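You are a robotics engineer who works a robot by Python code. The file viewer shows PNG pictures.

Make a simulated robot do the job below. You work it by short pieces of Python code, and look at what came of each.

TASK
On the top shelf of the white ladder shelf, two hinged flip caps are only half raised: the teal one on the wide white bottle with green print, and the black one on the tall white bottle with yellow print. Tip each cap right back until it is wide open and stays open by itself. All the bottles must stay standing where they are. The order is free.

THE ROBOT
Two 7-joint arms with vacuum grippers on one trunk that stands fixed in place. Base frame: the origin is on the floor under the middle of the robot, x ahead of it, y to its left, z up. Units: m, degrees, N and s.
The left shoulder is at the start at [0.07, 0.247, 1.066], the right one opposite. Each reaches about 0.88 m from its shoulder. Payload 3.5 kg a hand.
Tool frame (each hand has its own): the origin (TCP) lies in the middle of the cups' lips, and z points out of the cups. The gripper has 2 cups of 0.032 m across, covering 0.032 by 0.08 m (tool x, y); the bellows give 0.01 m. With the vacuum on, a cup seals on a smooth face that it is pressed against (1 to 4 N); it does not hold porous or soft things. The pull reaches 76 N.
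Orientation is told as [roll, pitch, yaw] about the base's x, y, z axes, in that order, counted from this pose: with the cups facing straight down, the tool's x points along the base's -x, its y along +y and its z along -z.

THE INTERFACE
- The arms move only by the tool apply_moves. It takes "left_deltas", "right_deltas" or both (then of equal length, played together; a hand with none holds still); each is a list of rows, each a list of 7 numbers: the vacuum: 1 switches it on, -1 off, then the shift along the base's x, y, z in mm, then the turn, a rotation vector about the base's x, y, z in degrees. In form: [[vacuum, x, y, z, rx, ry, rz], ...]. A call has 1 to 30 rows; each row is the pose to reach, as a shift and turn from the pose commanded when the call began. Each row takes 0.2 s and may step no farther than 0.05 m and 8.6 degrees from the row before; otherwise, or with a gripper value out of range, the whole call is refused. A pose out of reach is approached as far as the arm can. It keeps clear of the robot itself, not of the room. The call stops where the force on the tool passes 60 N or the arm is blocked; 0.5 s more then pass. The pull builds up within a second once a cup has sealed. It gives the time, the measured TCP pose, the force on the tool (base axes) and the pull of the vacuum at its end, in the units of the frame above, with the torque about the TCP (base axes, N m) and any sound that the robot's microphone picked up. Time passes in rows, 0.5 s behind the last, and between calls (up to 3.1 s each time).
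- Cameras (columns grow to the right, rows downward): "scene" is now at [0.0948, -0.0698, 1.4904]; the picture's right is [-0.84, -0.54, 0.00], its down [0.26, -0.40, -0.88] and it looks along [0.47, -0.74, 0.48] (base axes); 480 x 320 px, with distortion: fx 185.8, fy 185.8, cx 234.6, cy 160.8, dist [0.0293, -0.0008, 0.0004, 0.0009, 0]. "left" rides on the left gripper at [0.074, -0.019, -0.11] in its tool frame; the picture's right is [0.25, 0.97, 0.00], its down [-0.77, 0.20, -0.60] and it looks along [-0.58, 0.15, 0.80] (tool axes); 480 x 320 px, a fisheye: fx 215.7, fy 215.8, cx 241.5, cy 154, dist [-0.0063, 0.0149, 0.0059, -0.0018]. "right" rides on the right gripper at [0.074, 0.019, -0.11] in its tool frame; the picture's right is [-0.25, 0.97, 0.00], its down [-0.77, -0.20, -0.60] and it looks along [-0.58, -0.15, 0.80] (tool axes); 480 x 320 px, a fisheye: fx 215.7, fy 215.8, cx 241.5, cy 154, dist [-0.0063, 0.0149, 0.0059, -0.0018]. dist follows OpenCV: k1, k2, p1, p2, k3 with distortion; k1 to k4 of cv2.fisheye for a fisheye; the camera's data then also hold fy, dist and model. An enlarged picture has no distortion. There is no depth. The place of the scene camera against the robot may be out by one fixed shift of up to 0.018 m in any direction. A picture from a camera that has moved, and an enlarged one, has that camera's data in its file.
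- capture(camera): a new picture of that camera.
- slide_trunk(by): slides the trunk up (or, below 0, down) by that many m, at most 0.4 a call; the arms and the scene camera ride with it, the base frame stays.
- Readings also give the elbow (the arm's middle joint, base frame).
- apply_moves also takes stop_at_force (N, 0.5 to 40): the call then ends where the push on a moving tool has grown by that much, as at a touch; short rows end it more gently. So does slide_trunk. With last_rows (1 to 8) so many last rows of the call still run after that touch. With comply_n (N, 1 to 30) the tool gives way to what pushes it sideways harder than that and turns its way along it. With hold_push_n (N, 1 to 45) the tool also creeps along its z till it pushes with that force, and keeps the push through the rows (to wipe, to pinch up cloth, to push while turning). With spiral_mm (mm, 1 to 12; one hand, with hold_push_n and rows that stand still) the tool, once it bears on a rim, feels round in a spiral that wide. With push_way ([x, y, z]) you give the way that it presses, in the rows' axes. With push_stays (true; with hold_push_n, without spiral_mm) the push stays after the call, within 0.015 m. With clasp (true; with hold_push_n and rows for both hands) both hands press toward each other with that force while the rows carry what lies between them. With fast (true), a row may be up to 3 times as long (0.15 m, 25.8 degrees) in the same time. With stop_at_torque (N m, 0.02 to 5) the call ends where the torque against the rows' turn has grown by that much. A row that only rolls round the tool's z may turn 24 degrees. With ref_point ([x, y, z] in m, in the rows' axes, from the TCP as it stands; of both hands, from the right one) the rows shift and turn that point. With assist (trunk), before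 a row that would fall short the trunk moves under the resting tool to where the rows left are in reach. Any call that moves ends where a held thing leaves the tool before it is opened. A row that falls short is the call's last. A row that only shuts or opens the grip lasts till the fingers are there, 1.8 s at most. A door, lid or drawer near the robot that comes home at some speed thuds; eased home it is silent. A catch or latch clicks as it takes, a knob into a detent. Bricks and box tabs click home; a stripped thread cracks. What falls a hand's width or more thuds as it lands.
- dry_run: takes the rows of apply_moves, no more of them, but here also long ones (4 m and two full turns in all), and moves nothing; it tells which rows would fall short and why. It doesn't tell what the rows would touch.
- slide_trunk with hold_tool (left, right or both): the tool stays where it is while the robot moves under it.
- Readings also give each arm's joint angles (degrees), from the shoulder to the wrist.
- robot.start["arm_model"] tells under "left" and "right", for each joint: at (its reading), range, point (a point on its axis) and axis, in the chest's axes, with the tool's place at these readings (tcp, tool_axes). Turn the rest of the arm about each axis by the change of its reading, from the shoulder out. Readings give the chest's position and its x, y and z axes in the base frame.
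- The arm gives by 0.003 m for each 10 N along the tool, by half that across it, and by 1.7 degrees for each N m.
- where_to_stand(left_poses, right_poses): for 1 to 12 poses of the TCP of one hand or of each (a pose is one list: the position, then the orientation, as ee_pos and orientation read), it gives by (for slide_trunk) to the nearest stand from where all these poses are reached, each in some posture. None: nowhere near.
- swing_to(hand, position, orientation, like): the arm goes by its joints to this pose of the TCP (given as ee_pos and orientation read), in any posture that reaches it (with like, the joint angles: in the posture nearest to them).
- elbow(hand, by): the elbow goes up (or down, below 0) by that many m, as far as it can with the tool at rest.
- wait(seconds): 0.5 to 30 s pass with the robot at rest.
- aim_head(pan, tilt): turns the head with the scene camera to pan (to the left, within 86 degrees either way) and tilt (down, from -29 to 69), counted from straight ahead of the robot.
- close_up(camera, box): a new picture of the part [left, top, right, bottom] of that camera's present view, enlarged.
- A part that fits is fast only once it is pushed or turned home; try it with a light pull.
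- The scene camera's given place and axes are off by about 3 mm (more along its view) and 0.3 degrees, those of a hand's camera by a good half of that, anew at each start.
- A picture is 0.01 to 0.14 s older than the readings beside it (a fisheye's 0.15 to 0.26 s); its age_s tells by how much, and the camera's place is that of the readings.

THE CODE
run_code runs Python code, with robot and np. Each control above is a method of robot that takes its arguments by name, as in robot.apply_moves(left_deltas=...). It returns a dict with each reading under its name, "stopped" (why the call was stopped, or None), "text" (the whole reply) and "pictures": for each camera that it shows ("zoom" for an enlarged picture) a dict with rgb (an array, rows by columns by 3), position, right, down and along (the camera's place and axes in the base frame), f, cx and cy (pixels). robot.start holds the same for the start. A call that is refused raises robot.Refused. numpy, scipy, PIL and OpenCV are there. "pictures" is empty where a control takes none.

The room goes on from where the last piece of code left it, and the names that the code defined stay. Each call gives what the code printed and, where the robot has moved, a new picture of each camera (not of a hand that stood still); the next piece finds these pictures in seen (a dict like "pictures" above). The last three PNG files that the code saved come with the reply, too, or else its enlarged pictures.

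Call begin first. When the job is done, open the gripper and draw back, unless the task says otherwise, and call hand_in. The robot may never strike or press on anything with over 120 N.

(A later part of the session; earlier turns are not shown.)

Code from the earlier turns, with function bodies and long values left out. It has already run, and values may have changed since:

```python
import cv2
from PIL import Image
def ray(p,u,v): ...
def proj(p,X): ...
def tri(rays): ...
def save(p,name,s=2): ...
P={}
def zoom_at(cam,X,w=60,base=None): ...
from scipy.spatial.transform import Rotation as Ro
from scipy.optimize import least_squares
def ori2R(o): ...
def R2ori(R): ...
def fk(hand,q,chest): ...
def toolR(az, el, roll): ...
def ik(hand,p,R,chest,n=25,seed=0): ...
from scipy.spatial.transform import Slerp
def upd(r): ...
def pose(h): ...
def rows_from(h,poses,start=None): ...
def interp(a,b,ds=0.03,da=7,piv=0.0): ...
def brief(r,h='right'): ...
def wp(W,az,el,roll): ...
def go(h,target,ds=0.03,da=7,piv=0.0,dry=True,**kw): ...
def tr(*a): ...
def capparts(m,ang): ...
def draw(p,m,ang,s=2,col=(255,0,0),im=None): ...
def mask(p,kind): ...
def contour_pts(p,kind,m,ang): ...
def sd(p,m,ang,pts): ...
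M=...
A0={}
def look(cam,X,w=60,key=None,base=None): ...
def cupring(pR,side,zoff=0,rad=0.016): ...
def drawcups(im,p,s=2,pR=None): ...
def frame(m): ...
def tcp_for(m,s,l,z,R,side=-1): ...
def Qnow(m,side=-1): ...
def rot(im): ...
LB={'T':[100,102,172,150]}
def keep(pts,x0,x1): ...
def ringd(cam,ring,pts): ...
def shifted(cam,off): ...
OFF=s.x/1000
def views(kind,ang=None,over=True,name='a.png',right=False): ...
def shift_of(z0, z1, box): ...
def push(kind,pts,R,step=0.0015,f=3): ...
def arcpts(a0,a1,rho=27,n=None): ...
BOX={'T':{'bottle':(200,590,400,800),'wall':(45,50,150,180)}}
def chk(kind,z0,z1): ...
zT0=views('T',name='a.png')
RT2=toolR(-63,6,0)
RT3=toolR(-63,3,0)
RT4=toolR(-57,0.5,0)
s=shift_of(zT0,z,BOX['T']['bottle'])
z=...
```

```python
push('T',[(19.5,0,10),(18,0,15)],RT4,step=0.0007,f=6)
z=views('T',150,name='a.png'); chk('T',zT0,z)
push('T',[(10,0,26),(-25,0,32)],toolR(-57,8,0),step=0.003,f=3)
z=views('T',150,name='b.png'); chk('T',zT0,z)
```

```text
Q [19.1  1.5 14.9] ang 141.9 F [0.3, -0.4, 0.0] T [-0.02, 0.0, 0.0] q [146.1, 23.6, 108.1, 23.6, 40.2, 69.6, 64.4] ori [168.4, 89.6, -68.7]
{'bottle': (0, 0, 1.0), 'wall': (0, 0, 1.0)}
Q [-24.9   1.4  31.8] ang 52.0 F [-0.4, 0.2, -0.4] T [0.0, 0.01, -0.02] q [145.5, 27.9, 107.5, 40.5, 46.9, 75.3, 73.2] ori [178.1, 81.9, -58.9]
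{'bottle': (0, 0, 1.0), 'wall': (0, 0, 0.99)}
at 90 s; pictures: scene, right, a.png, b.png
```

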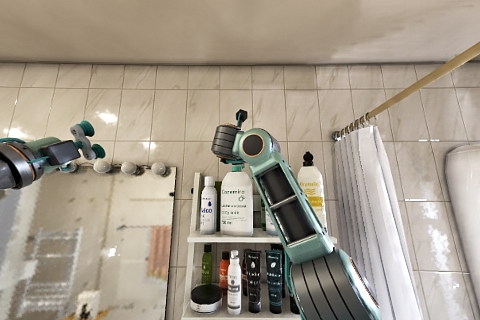

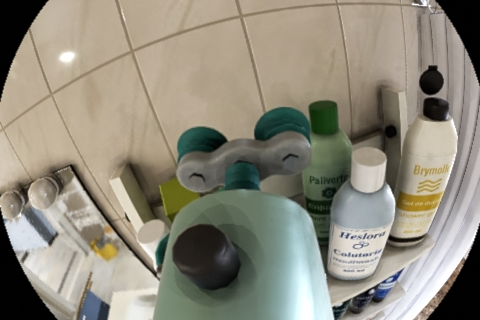

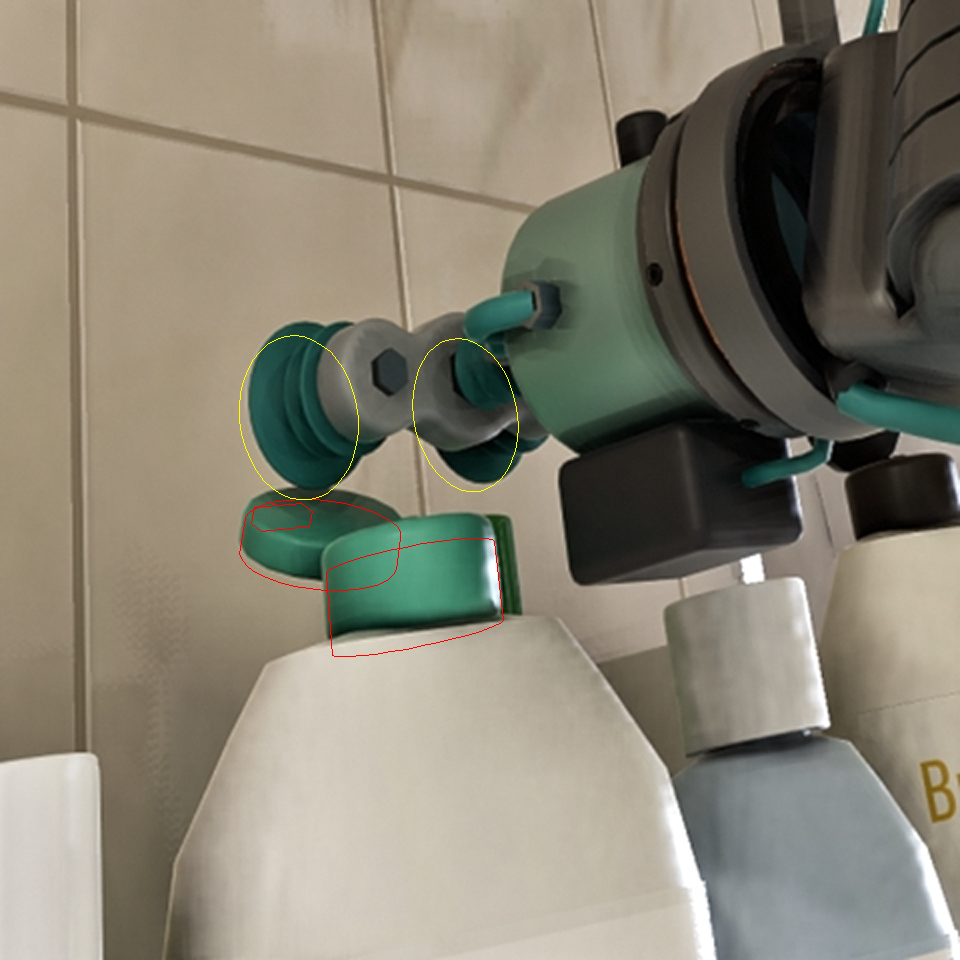

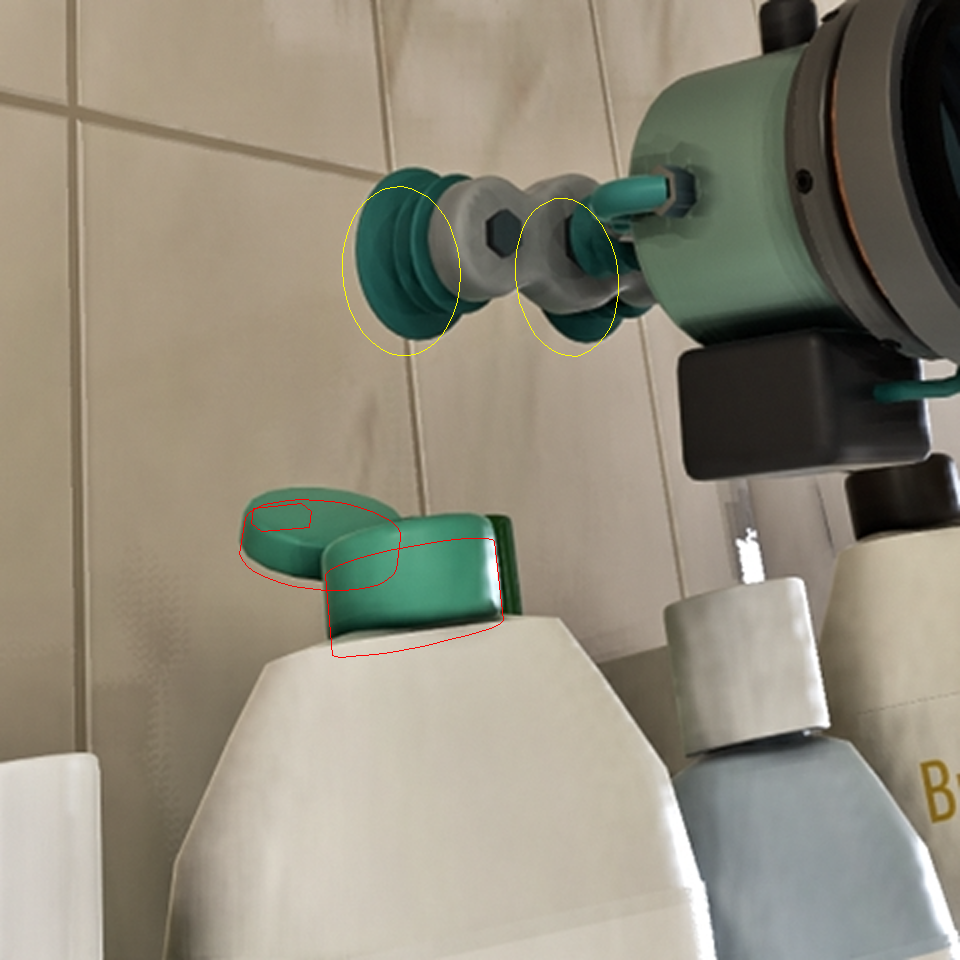

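```python
r=go('right',tcp_for(M['T'],-0.07,0,0.035,toolR(-57,10,0)),ds=0.02)
r=go('right',wp([0.25,-0.43,1.86],-42,12,0),piv=0.19,ds=0.02)
upd(robot.wait(seconds=0.7))
P['r6']=robot.capture(camera='right')['pictures']['right']
z=shifted(zoom_at('right',np.array(M['T']['c'])+[0.005,-0.015,0.005],75,P['r6']),OFF);P['rt6']=z
def fitang(z,kind,a0):
    m0=M[kind];cp=contour_pts(z,kind,m0,a0)
    def f(x):
        m=dict(m0);m['c']=np.array(m0['c'])+(x[0]*np.array(z['right'])+x[1]*np.array(z['down']))/1000
        return np.r_[sd(z,m,a0+x[2],cp),x[:2]*0.3]
    s=least_squares(f,np.zeros(3),loss='soft_l1')
    m=dict(m0);m['c']=np.array(m0['c'])+(s.x[0]*np.array(z['right'])+s.x[1]*np.array(z['down']))/1000
    return m,a0+s.x[2],s.x
m,a,x=fitang(z,'T',150);print(a,x)
Image.fromarray(draw(z,m,a)).save('a.png')
z=shifted(zoom_at('right',np.array(M['B']['c'])+[0,0,0.01],90,P['r6']),OFF);P['rb6']=z
m,a,x=fitang(z,'B',80);print(a,x)
Image.fromarray(draw(z,M['B'],A0['B'])).save('b.png')
```

```text
stopped None | right [0.5081, -0.4598, 1.9005] [-179.3, 80.2, -56.4] F [0.4, 0.5, 0.0] T [-0.01, 0.01, 0.0] q [144.5, 27.3, 113.3, 47.2, 53.5, 82.9, 77.6] elbow [0.2516, -0.384, 1.6139] chest [-0.0001, -0.0006, 1.3364]
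["right joints allow a turn about the tool's z of: [220.0, -360.0]"]
stopped None | right [0.3886, -0.5535, 1.8996] [-179.3, 77.9, -41.2] F [-0.3, -1.0, 0.3] T [-0.01, 0.03, 0.01] q [148.2, 42.7, 134.7, 59.9, 78.6, 72.8, 80.1] elbow [0.1976, -0.4745, 1.5835] chest [0.0016, -0.0007, 1.3363]
["right joints allow a turn about the tool's z of: [100.0, -270.0]"]
149.72447735773733 [-0.7306 -0.3045 -0.2755]
81.40491349485586 [ 0.4262 -0.4683  1.4049]
at 96 s; pictures: scene, right, a.png, b.png
```

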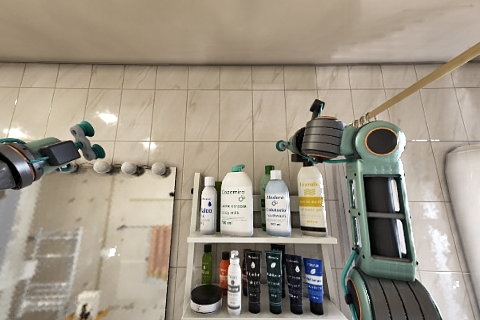

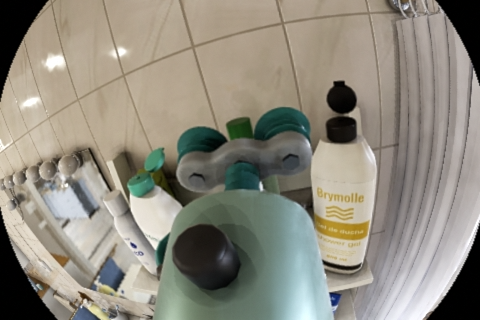

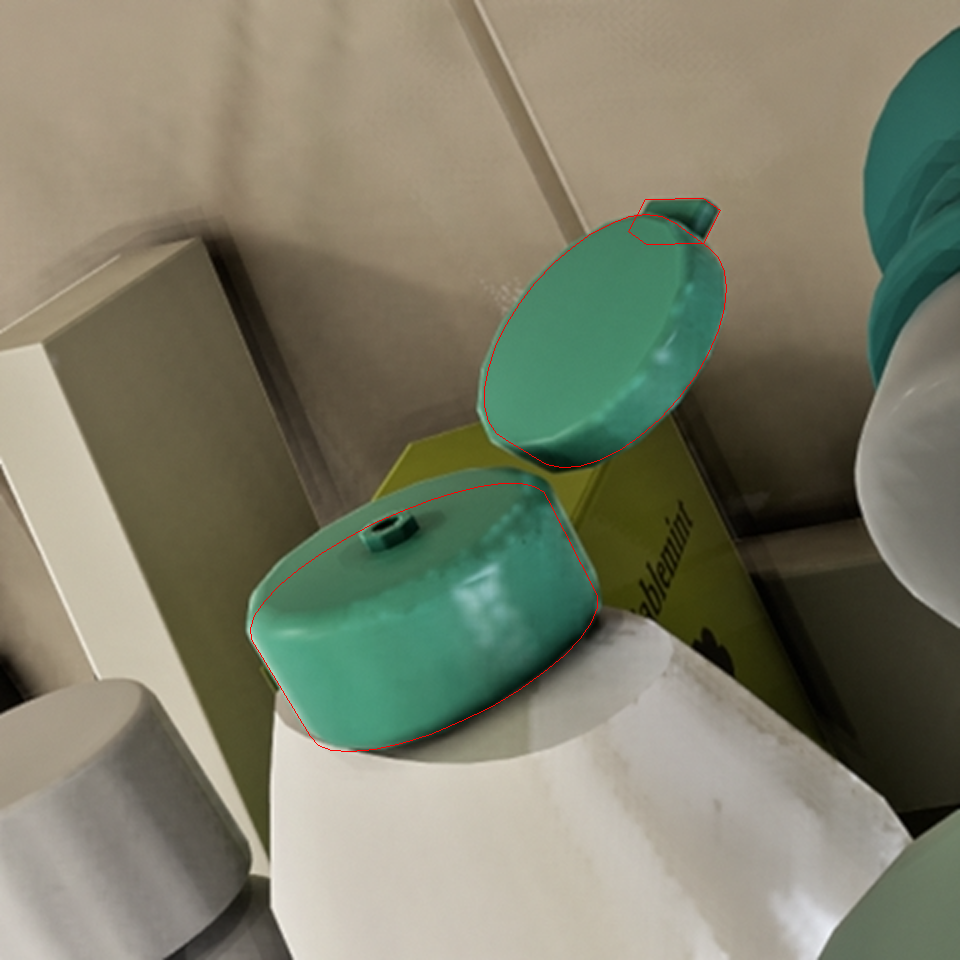

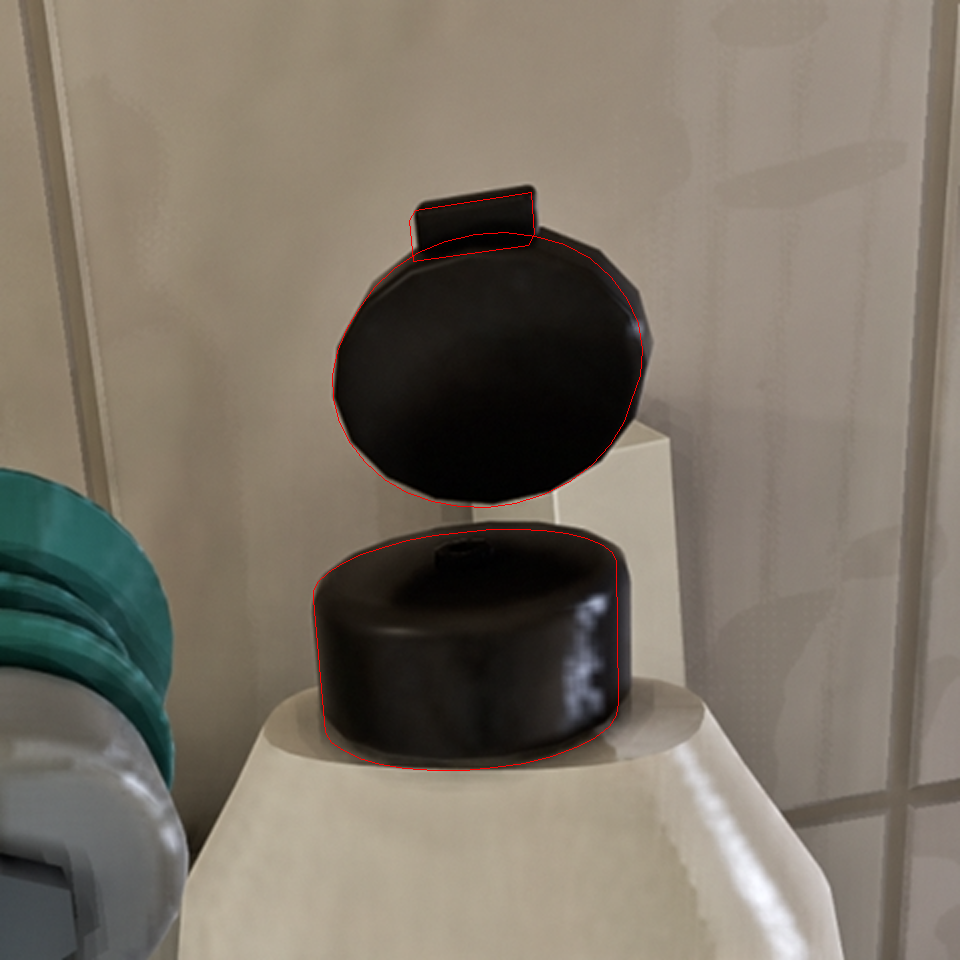

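```python
RB=toolR(-70,9,0);RB2=toolR(-68,3,0)
pre=tcp_for(M['B'],-0.04,0,0.024,RB)
path=interp(pose('right'),pre,piv=0.19,ds=0.02)
arc=[tcp_for(M['B'],-0.024*np.cos(np.radians(a)),0,0.024*np.sin(np.radians(a)),R) for a,R in [(80,RB),(100,RB),(120,RB),(140,RB2),(160,RB2)]]
print(np.array([p for p,R in path]))
t=robot.dry_run(right_deltas=rows_from('right',path+arc))['text'];print(t)
if 'every row' in t:
    r=go('right',pre,piv=0.19,ds=0.02)
    upd(robot.wait(seconds=0.7));print(Qnow(M['B']))
    LB['B']=[108,158,162,194]
    zB0=views('B')
    z=shifted(robot.close_up(camera='right',box=[150,90,330,210])['pictures']['zoom'],OFF)
    Image.fromarray(drawcups(draw(z,M['B'],A0['B']),z)).save('b.png')
```

```text
[[ 0.3863 -0.5674  1.9012]
 [ 0.3834 -0.5809  1.9028]
 [ 0.3801 -0.5938  1.9044]
 [ 0.3764 -0.6061  1.906 ]
 [ 0.3722 -0.6179  1.9076]
 [ 0.3677 -0.6291  1.9092]
 [ 0.3628 -0.6396  1.9108]
 [ 0.3576 -0.6495  1.9124]]
every row is in reach
stopped None | right [0.3552, -0.6511, 1.9111] [178.9, 80.8, -70.8] F [-0.1, 1.3, 0.1] T [0.02, -0.01, 0.01] q [158.2, 45.4, 102.0, 51.3, 47.3, 77.6, 61.4] elbow [0.1663, -0.4818, 1.5923] chest [0.0014, -0.001, 1.3363]
["right joints allow a turn about the tool's z of: [230.0, -260.0]"]
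[-39.3277  -2.4463  22.6046]
at 99 s; pictures: scene, right, a.png, b.png
```

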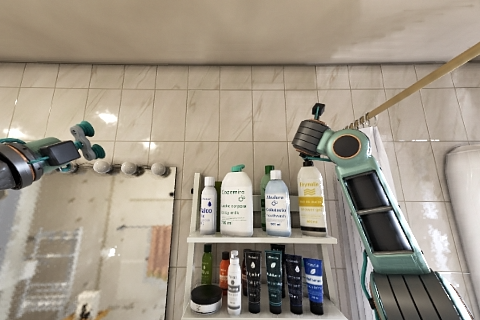

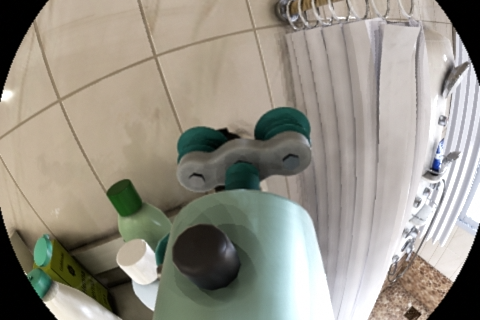

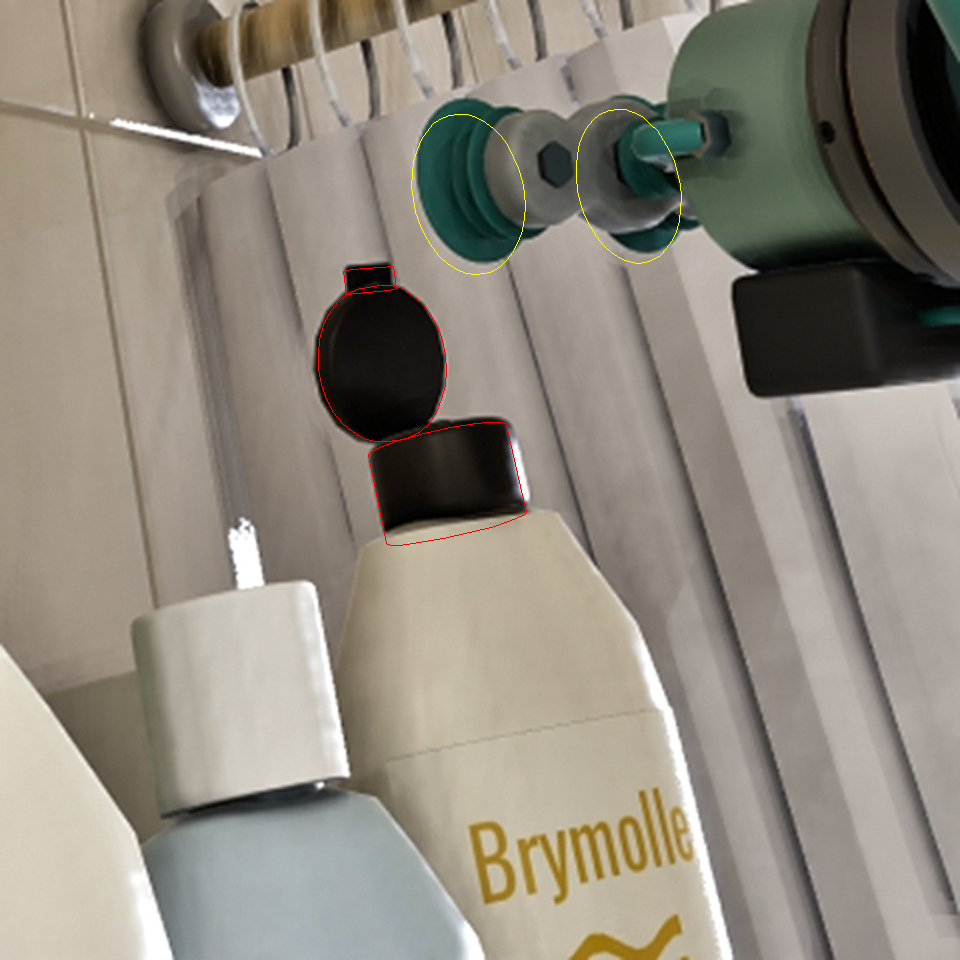

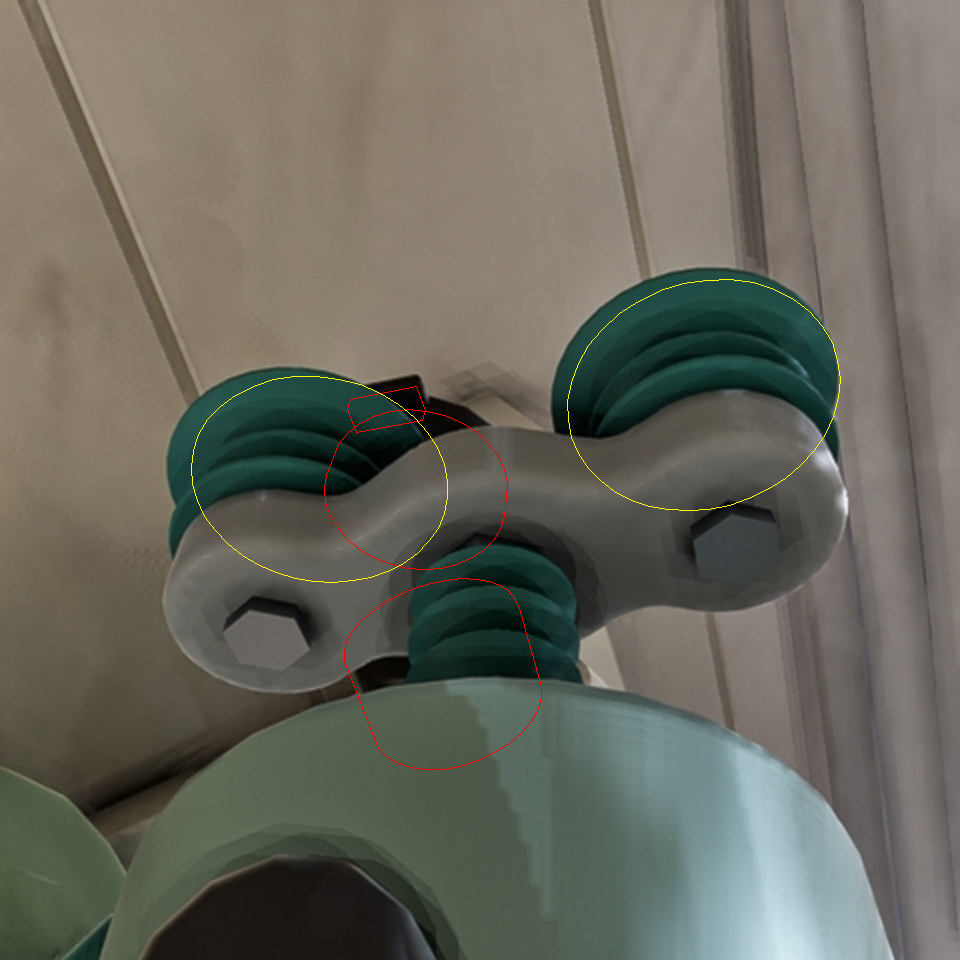

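```python
CMD=[tcp_for(M['B'],-0.04,-0.0005,0.025,RB)]
def push(kind,pts,R,step=0.0015,f=3):
    m=M[kind]; path=[];a=CMD[0];Ra=a[1]
    sl=Slerp([0,1],Ro.from_matrix([Ra,R]))
    for i,(s,l,z) in enumerate(pts):
        b=tcp_for(m,s/1000,l/1000,z/1000,sl((i+1)/len(pts)).as_matrix()); path+=interp(a,b,ds=step,da=1.5); a=b
    assert len(path)<=30,len(path)
    r=upd(robot.apply_moves(right_deltas=rows_from('right',path,start=CMD[0]),stop_at_force=f))
    stp=r['stopped']
    ex=[l for l in r['text'].split('\n') if not l.startswith(('left_','right_','chest','clock','trunk travel','head pan','right joints allow'))]
    if ex: print(ex)
    r=upd(robot.wait(seconds=1.0))
    CMD[0]=pose('right') if stp else path[-1]
    q=Qnow(m);print('Q',q.round(1),'ang',round(np.degrees(np.arctan2(q[2],-q[0])),1),'F',r['right_wrist_force'],'T',r['right_torque'],'q',r['right_joint angles'])
    return stp
BOX['B']={'bottle':(440,660,720,920),'wall':(60,40,240,160)}
def still(kind,z0,z):
    a=shift_of(z0,z,BOX[kind]['bottle']);b=shift_of(z0,z,BOX[kind]['wall']);print('bottle',a,'wall',b)
    return abs(a[0]-b[0])<3 and abs(a[1]-b[1])<3
push('B',[(-10,0,24.5)],RB,step=0.004)
push('B',[(2,0,24)],RB,step=0.001,f=2)
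z=views('B',95,name='a.png')
if still('B',zB0,z):
    push('B',arcpts(95,112,24),RB,step=0.001,f=2)
    z=views('B',112,name='b.png'); still('B',zB0,z)
```

```text
Q [-9.9 -0.6 23.3] ang 67.0 F [-0.5, -0.5, -0.4] T [-0.02, 0.02, -0.01] q [159.3, 45.5, 96.8, 46.5, 41.3, 71.8, 58.1]
Q [ 2.1 -0.3 20.9] ang 95.8 F [-0.2, 0.7, -0.2] T [0.01, -0.02, 0.04] q [159.4, 45.6, 95.3, 44.8, 39.3, 69.6, 57.0]
bottle (0, 0, 0.99) wall (0, 0, 1.0)
Q [ 9.  -1.6 21.3] ang 112.8 F [0.2, 0.2, 0.1] T [0.01, -0.02, -0.02] q [159.5, 45.7, 94.5, 43.7, 38.2, 68.4, 56.2]
bottle (0, 0, 0.99) wall (0, 0, 1.0)
at 109 s; pictures: scene, right, a.png, b.png
```

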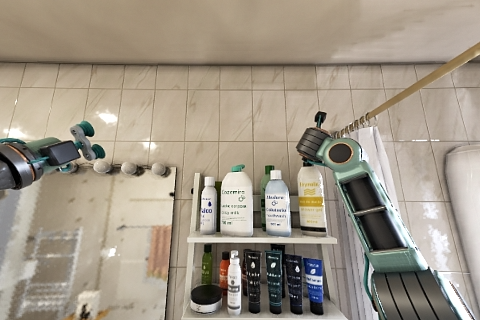

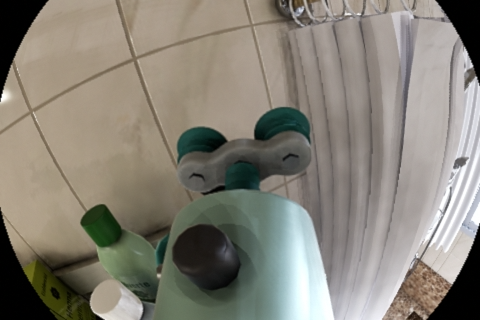

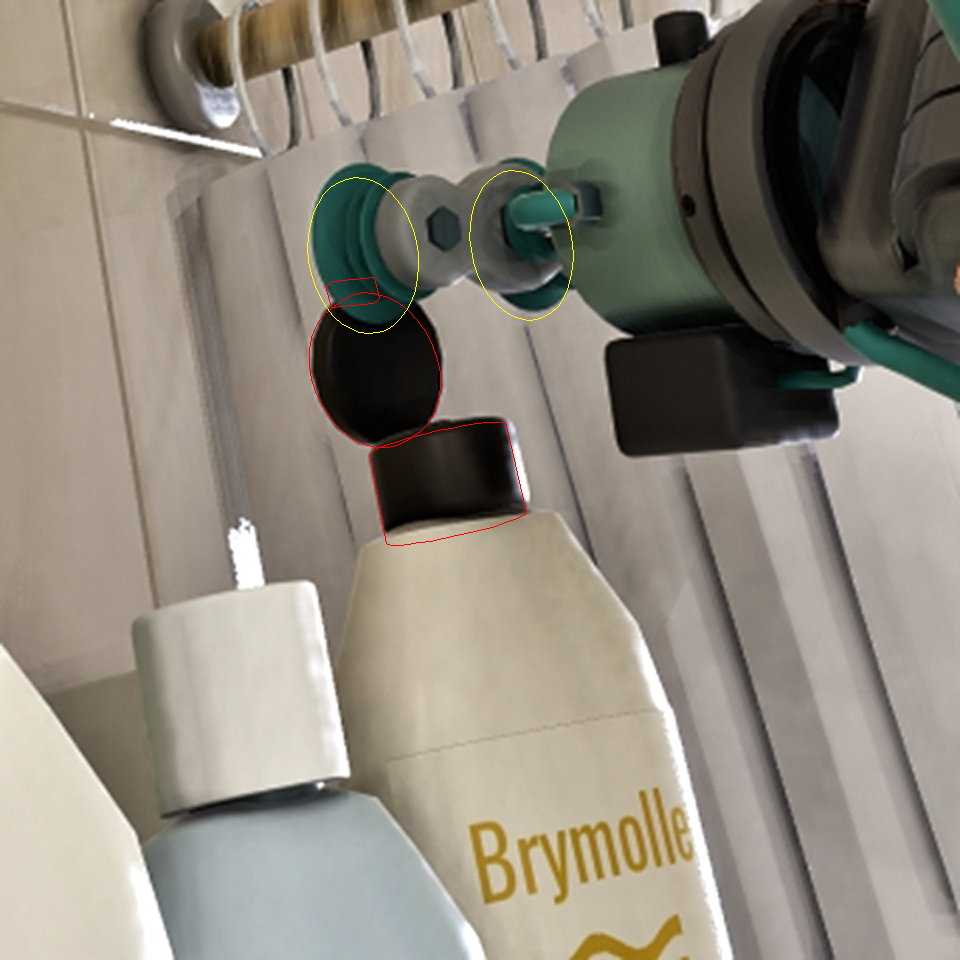

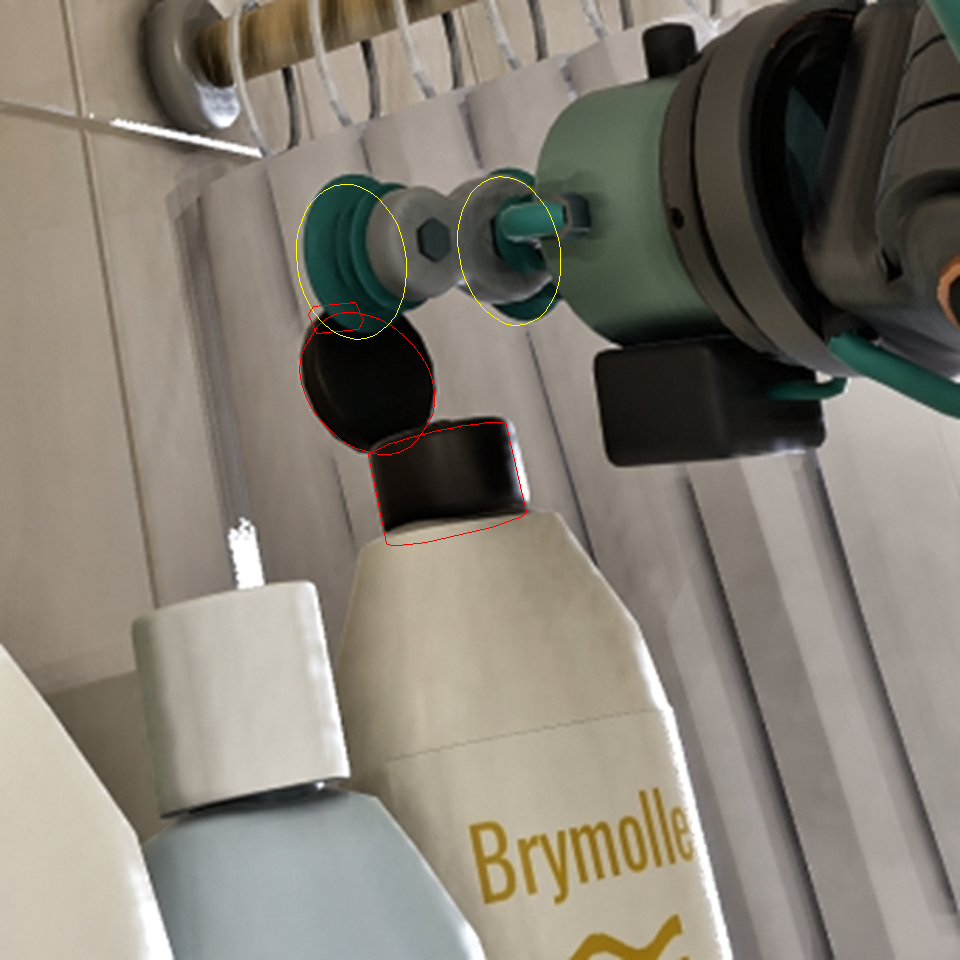

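```python
RB1=toolR(-69,6,0);RB2=toolR(-67,3,0)
for a0,a1,R,nm in [(112,128,RB1,'a.png'),(128,140,RB2,'b.png'),(140,148,RB2,'c.png')]:
    stp=push('B',arcpts(a0,a1,23.5),R,step=0.001,f=2)
    z=views('B',a1,name=nm)
    if not still('B',zB0,z) or stp: break
```

```text
Q [14.7 -1.4 16.3] ang 132.0 F [-0.7, -1.1, 0.3] T [-0.03, 0.02, 0.02] q [159.3, 43.3, 96.5, 37.9, 38.7, 68.1, 54.8]
bottle (0, 0, 0.99) wall (0, 0, 1.0)
Q [19.2  0.  12.9] ang 146.1 F [-0.8, 0.7, 0.2] T [0.05, -0.02, -0.02] q [159.6, 41.0, 99.5, 31.8, 39.6, 66.8, 52.4]
bottle (0, 0, 0.99) wall (0, 0, 1.0)
Q [20.  -0.8 10.9] ang 151.4 F [0.5, 0.1, -0.1] T [0.0, 0.04, -0.01] q [159.4, 41.7, 99.5, 32.9, 40.1, 67.1, 53.0]
bottle (0, 0, 0.99) wall (0, 0, 1.0)
at 118 s; pictures: scene, right, a.png, b.png, c.png
```

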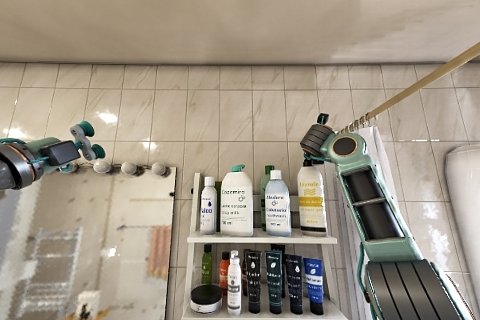

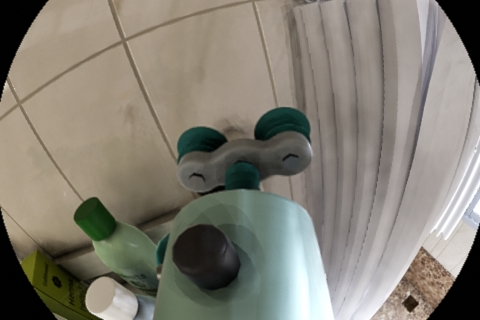

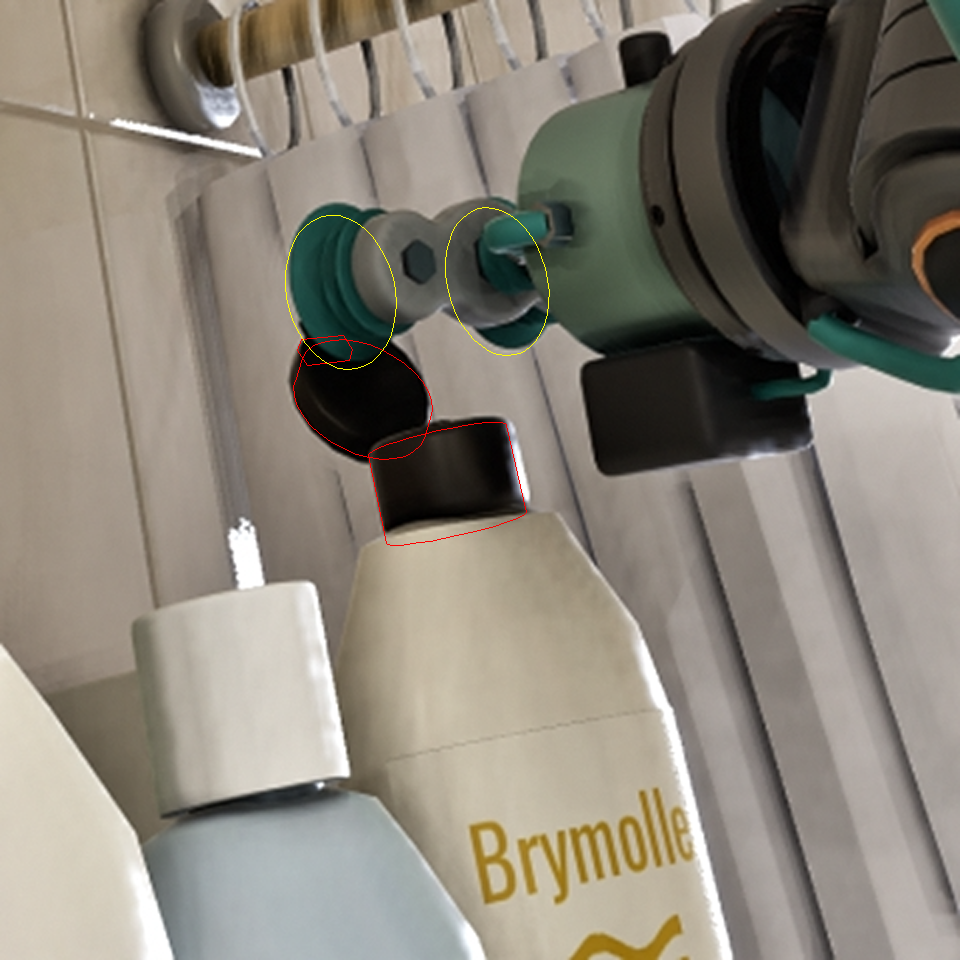

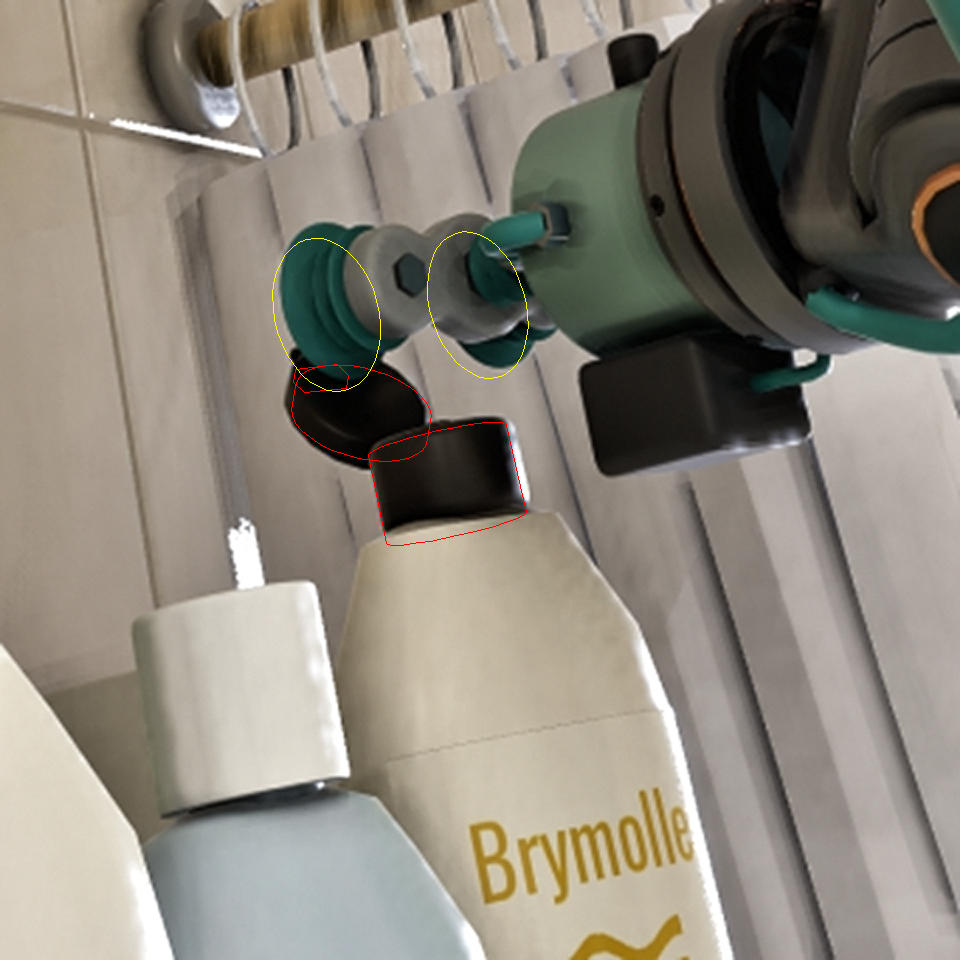

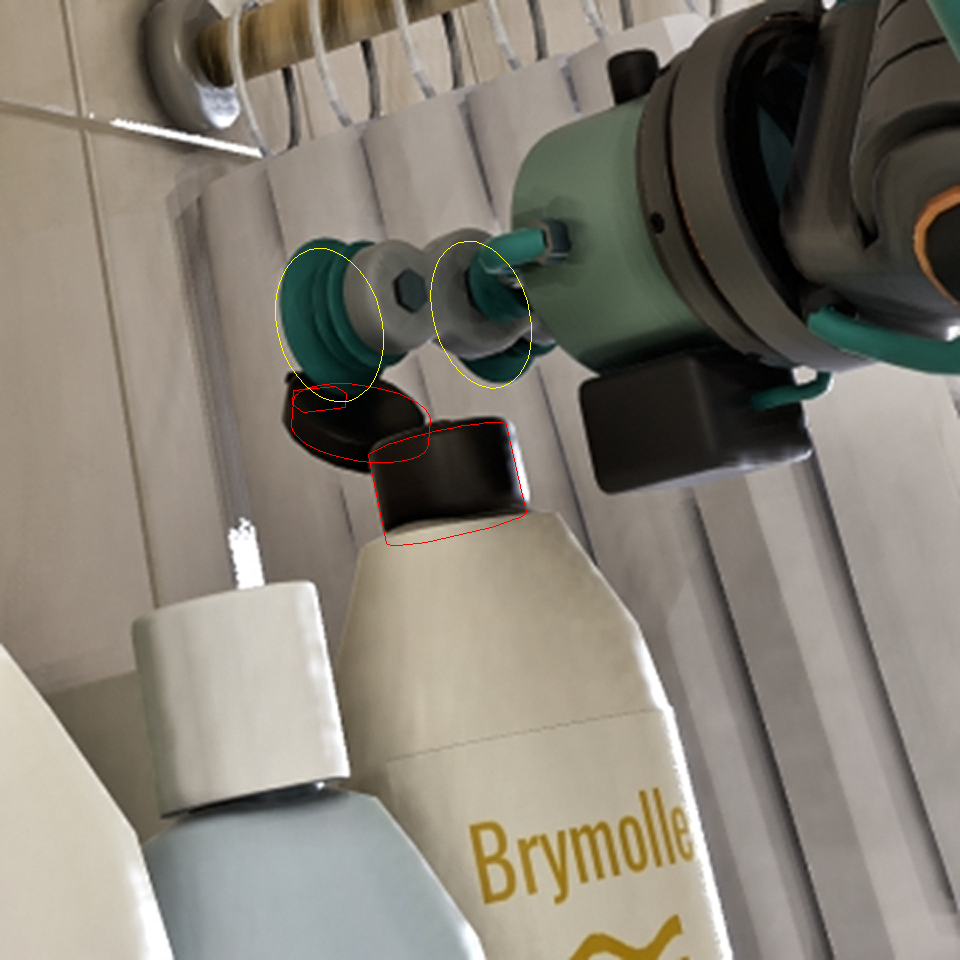

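```python
def lidedge(z):
    g=rot(cv2.resize(np.ascontiguousarray(z['rgb']),None,fx=2,fy=2,interpolation=cv2.INTER_CUBIC)).max(2)
    out=[]
    for x in (300,320,340):
        ys=np.where(g[400:520,x]<70)[0]; out.append(int(ys.max()+400) if len(ys) else None)
    return out
print(lidedge(z))
for a0,a1,nm in [(148,152,'a.png'),(152,156,'b.png'),(156,160,'c.png')]:
    stp=push('B',arcpts(a0,a1,23.5),RB2,step=0.0006,f=1.5)
    z=views('B',a1,name=nm,over=False); print(a1,lidedge(z))
    if not still('B',zB0,z) or stp: break
```

```text
[444, 458, 466]
Q [22.   0.3 11.7] ang 152.0 F [0.8, 0.1, 0.7] T [0.04, 0.01, 0.0] q [159.3, 41.8, 99.5, 32.9, 40.0, 66.9, 53.0]
152 [449, 461, 469]
bottle (0, 0, 0.99) wall (0, 0, 1.0)
Q [23.4 -0.1  9.1] ang 158.8 F [-0.5, 1.2, 0.7] T [-0.01, 0.01, 0.0] q [159.2, 42.0, 99.5, 33.2, 40.2, 67.0, 53.2]
156 [455, 466, 472]
bottle (0, 0, 0.99) wall (0, 0, 1.0)
Q [23.1 -1.   8. ] ang 160.9 F [-0.3, 0.6, 0.1] T [0.01, -0.02, 0.01] q [159.2, 42.6, 99.6, 34.2, 40.8, 67.3, 53.7]
160 [461, 469, 475]
bottle (0, 0, 0.98) wall (0, 0, 0.99)
at 124 s; pictures: scene, right, a.png, b.png, c.png
```

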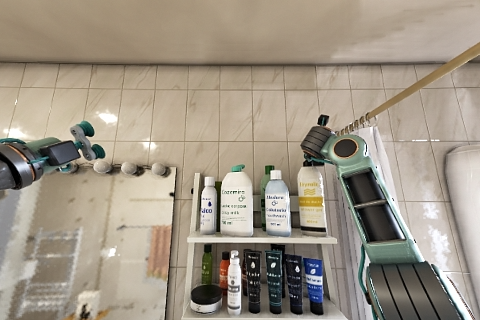

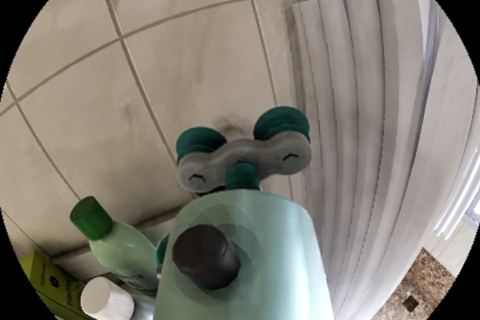

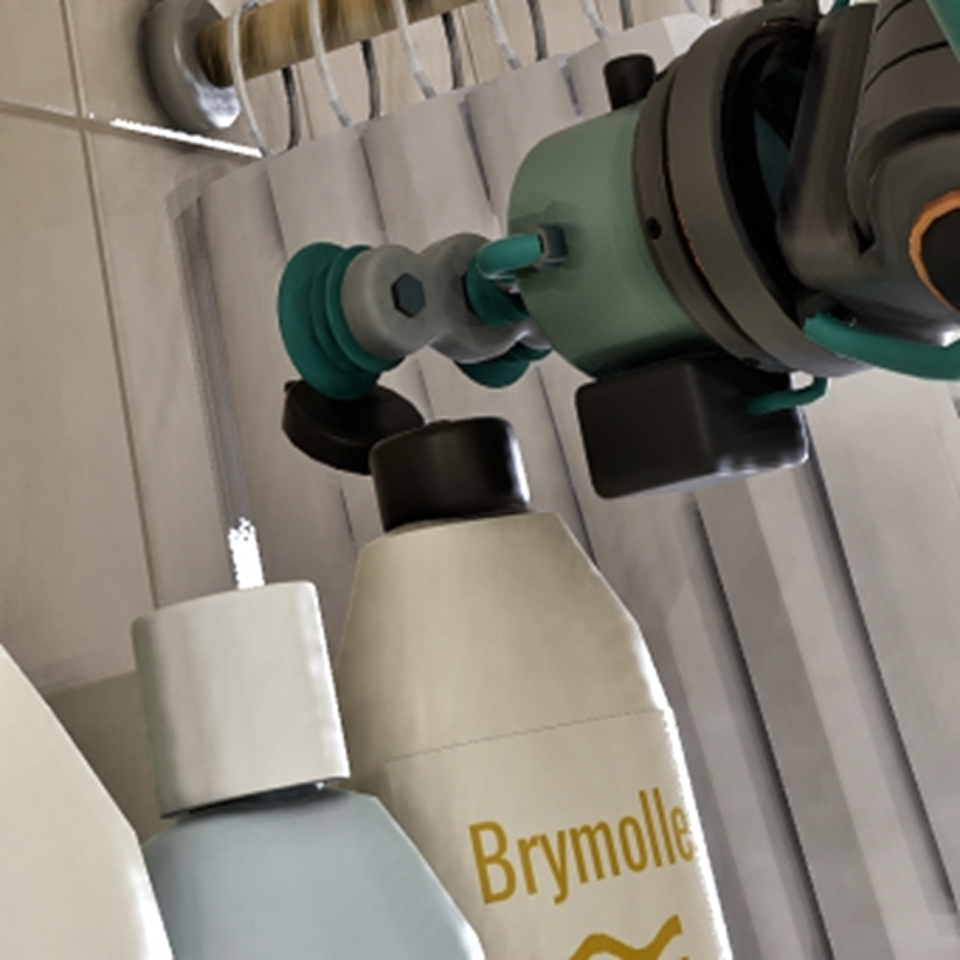

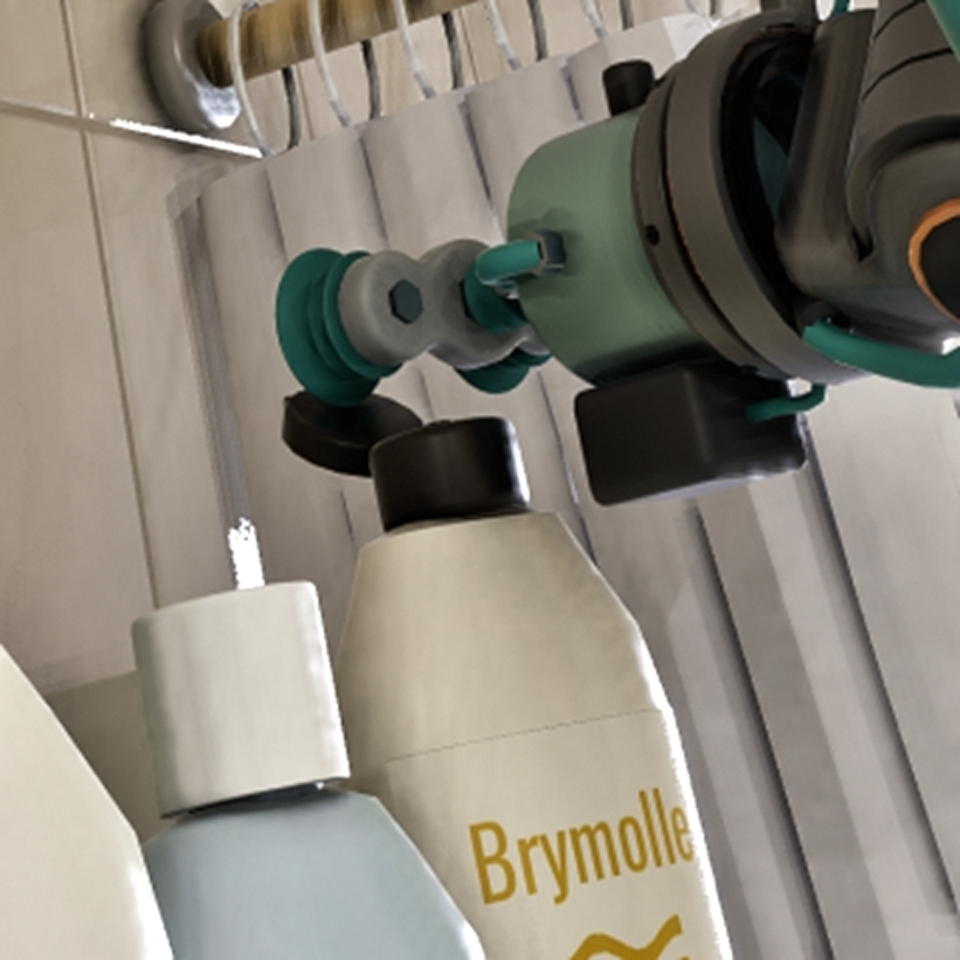

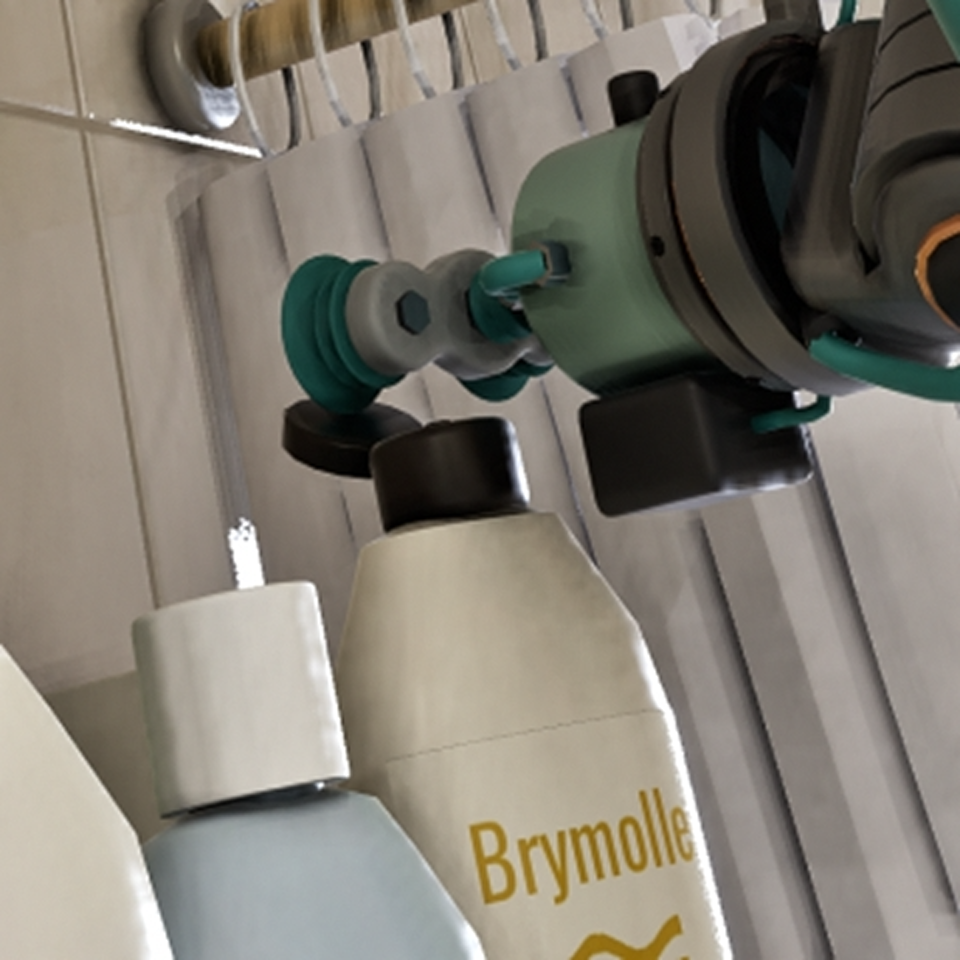

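```python
prev=lidedge(z)
for zz,nm in [(6.6,'a.png'),(5.2,'b.png'),(3.8,'c.png')]:
    stp=push('B',[(22,0,zz)],RB2,step=0.0005,f=1.5)
    z=views('B',160,name=nm,over=False); e=lidedge(z); print(zz,e)
    if not still('B',zB0,z) or stp or e[0]-prev[0]<2: break
    prev=e
```

```text
Q [22.   0.2  4.1] ang 169.4 F [-0.7, 1.3, 1.3] T [-0.01, -0.01, -0.01] q [159.0, 43.0, 99.7, 34.9, 41.1, 67.5, 54.2]
6.6 [467, 474, 478]
bottle (-5, 1, 0.97) wall (-1, 1, 0.99)
at 127 s; pictures: scene, a.png
```

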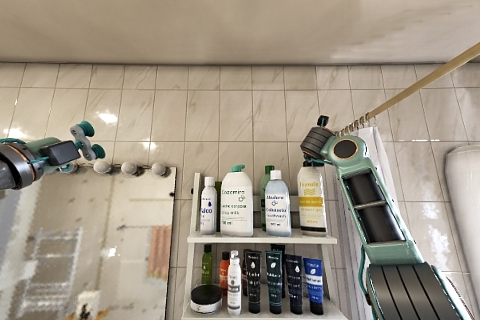

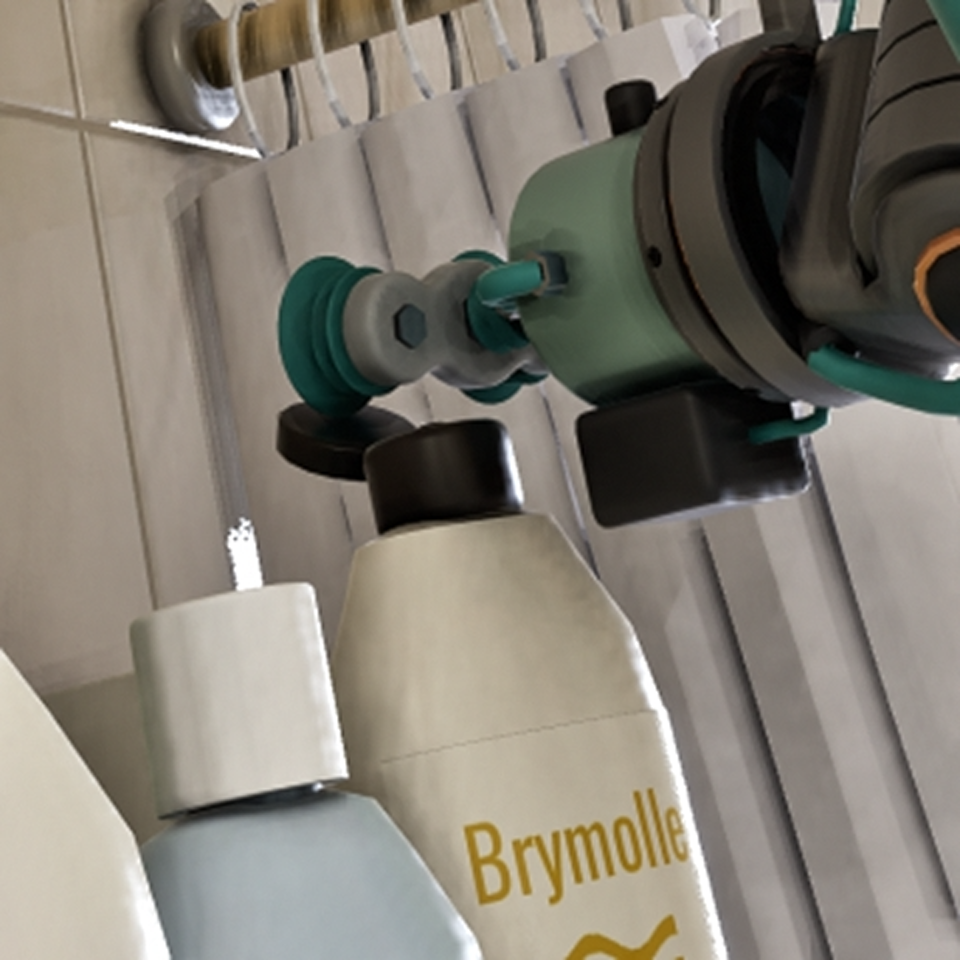

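```python
push('B',[(21,0,11),(19,0,17)],RB2,step=0.0007,f=6)
z=views('B',150,name='a.png',over=False); print(lidedge(z)); still('B',zB0,z)
push('B',[(10,0,26),(-20,0,30),(-55,0,32)],toolR(-67,10,0),step=0.004,f=3)
z=views('B',150,name='b.png',over=False); print(lidedge(z)); still('B',zB0,z)
```

```text
Q [21.4  1.3 15.5] ang 144.1 F [0.2, -0.2, 0.8] T [0.01, -0.03, -0.02] q [159.6, 40.3, 99.1, 30.1, 38.4, 65.9, 51.3]
[461, 469, 475]
bottle (0, 0, 0.99) wall (0, 0, 1.0)
Q [-53.1   0.6  31.2] ang 30.4 F [-0.5, 0.4, -0.5] T [-0.04, -0.01, -0.03] q [158.4, 44.7, 104.5, 51.5, 49.8, 76.5, 62.1]
[461, 469, 474]
bottle (0, 0, 0.99) wall (0, 0, 0.99)
at 138 s; pictures: scene, right, a.png, b.png
```

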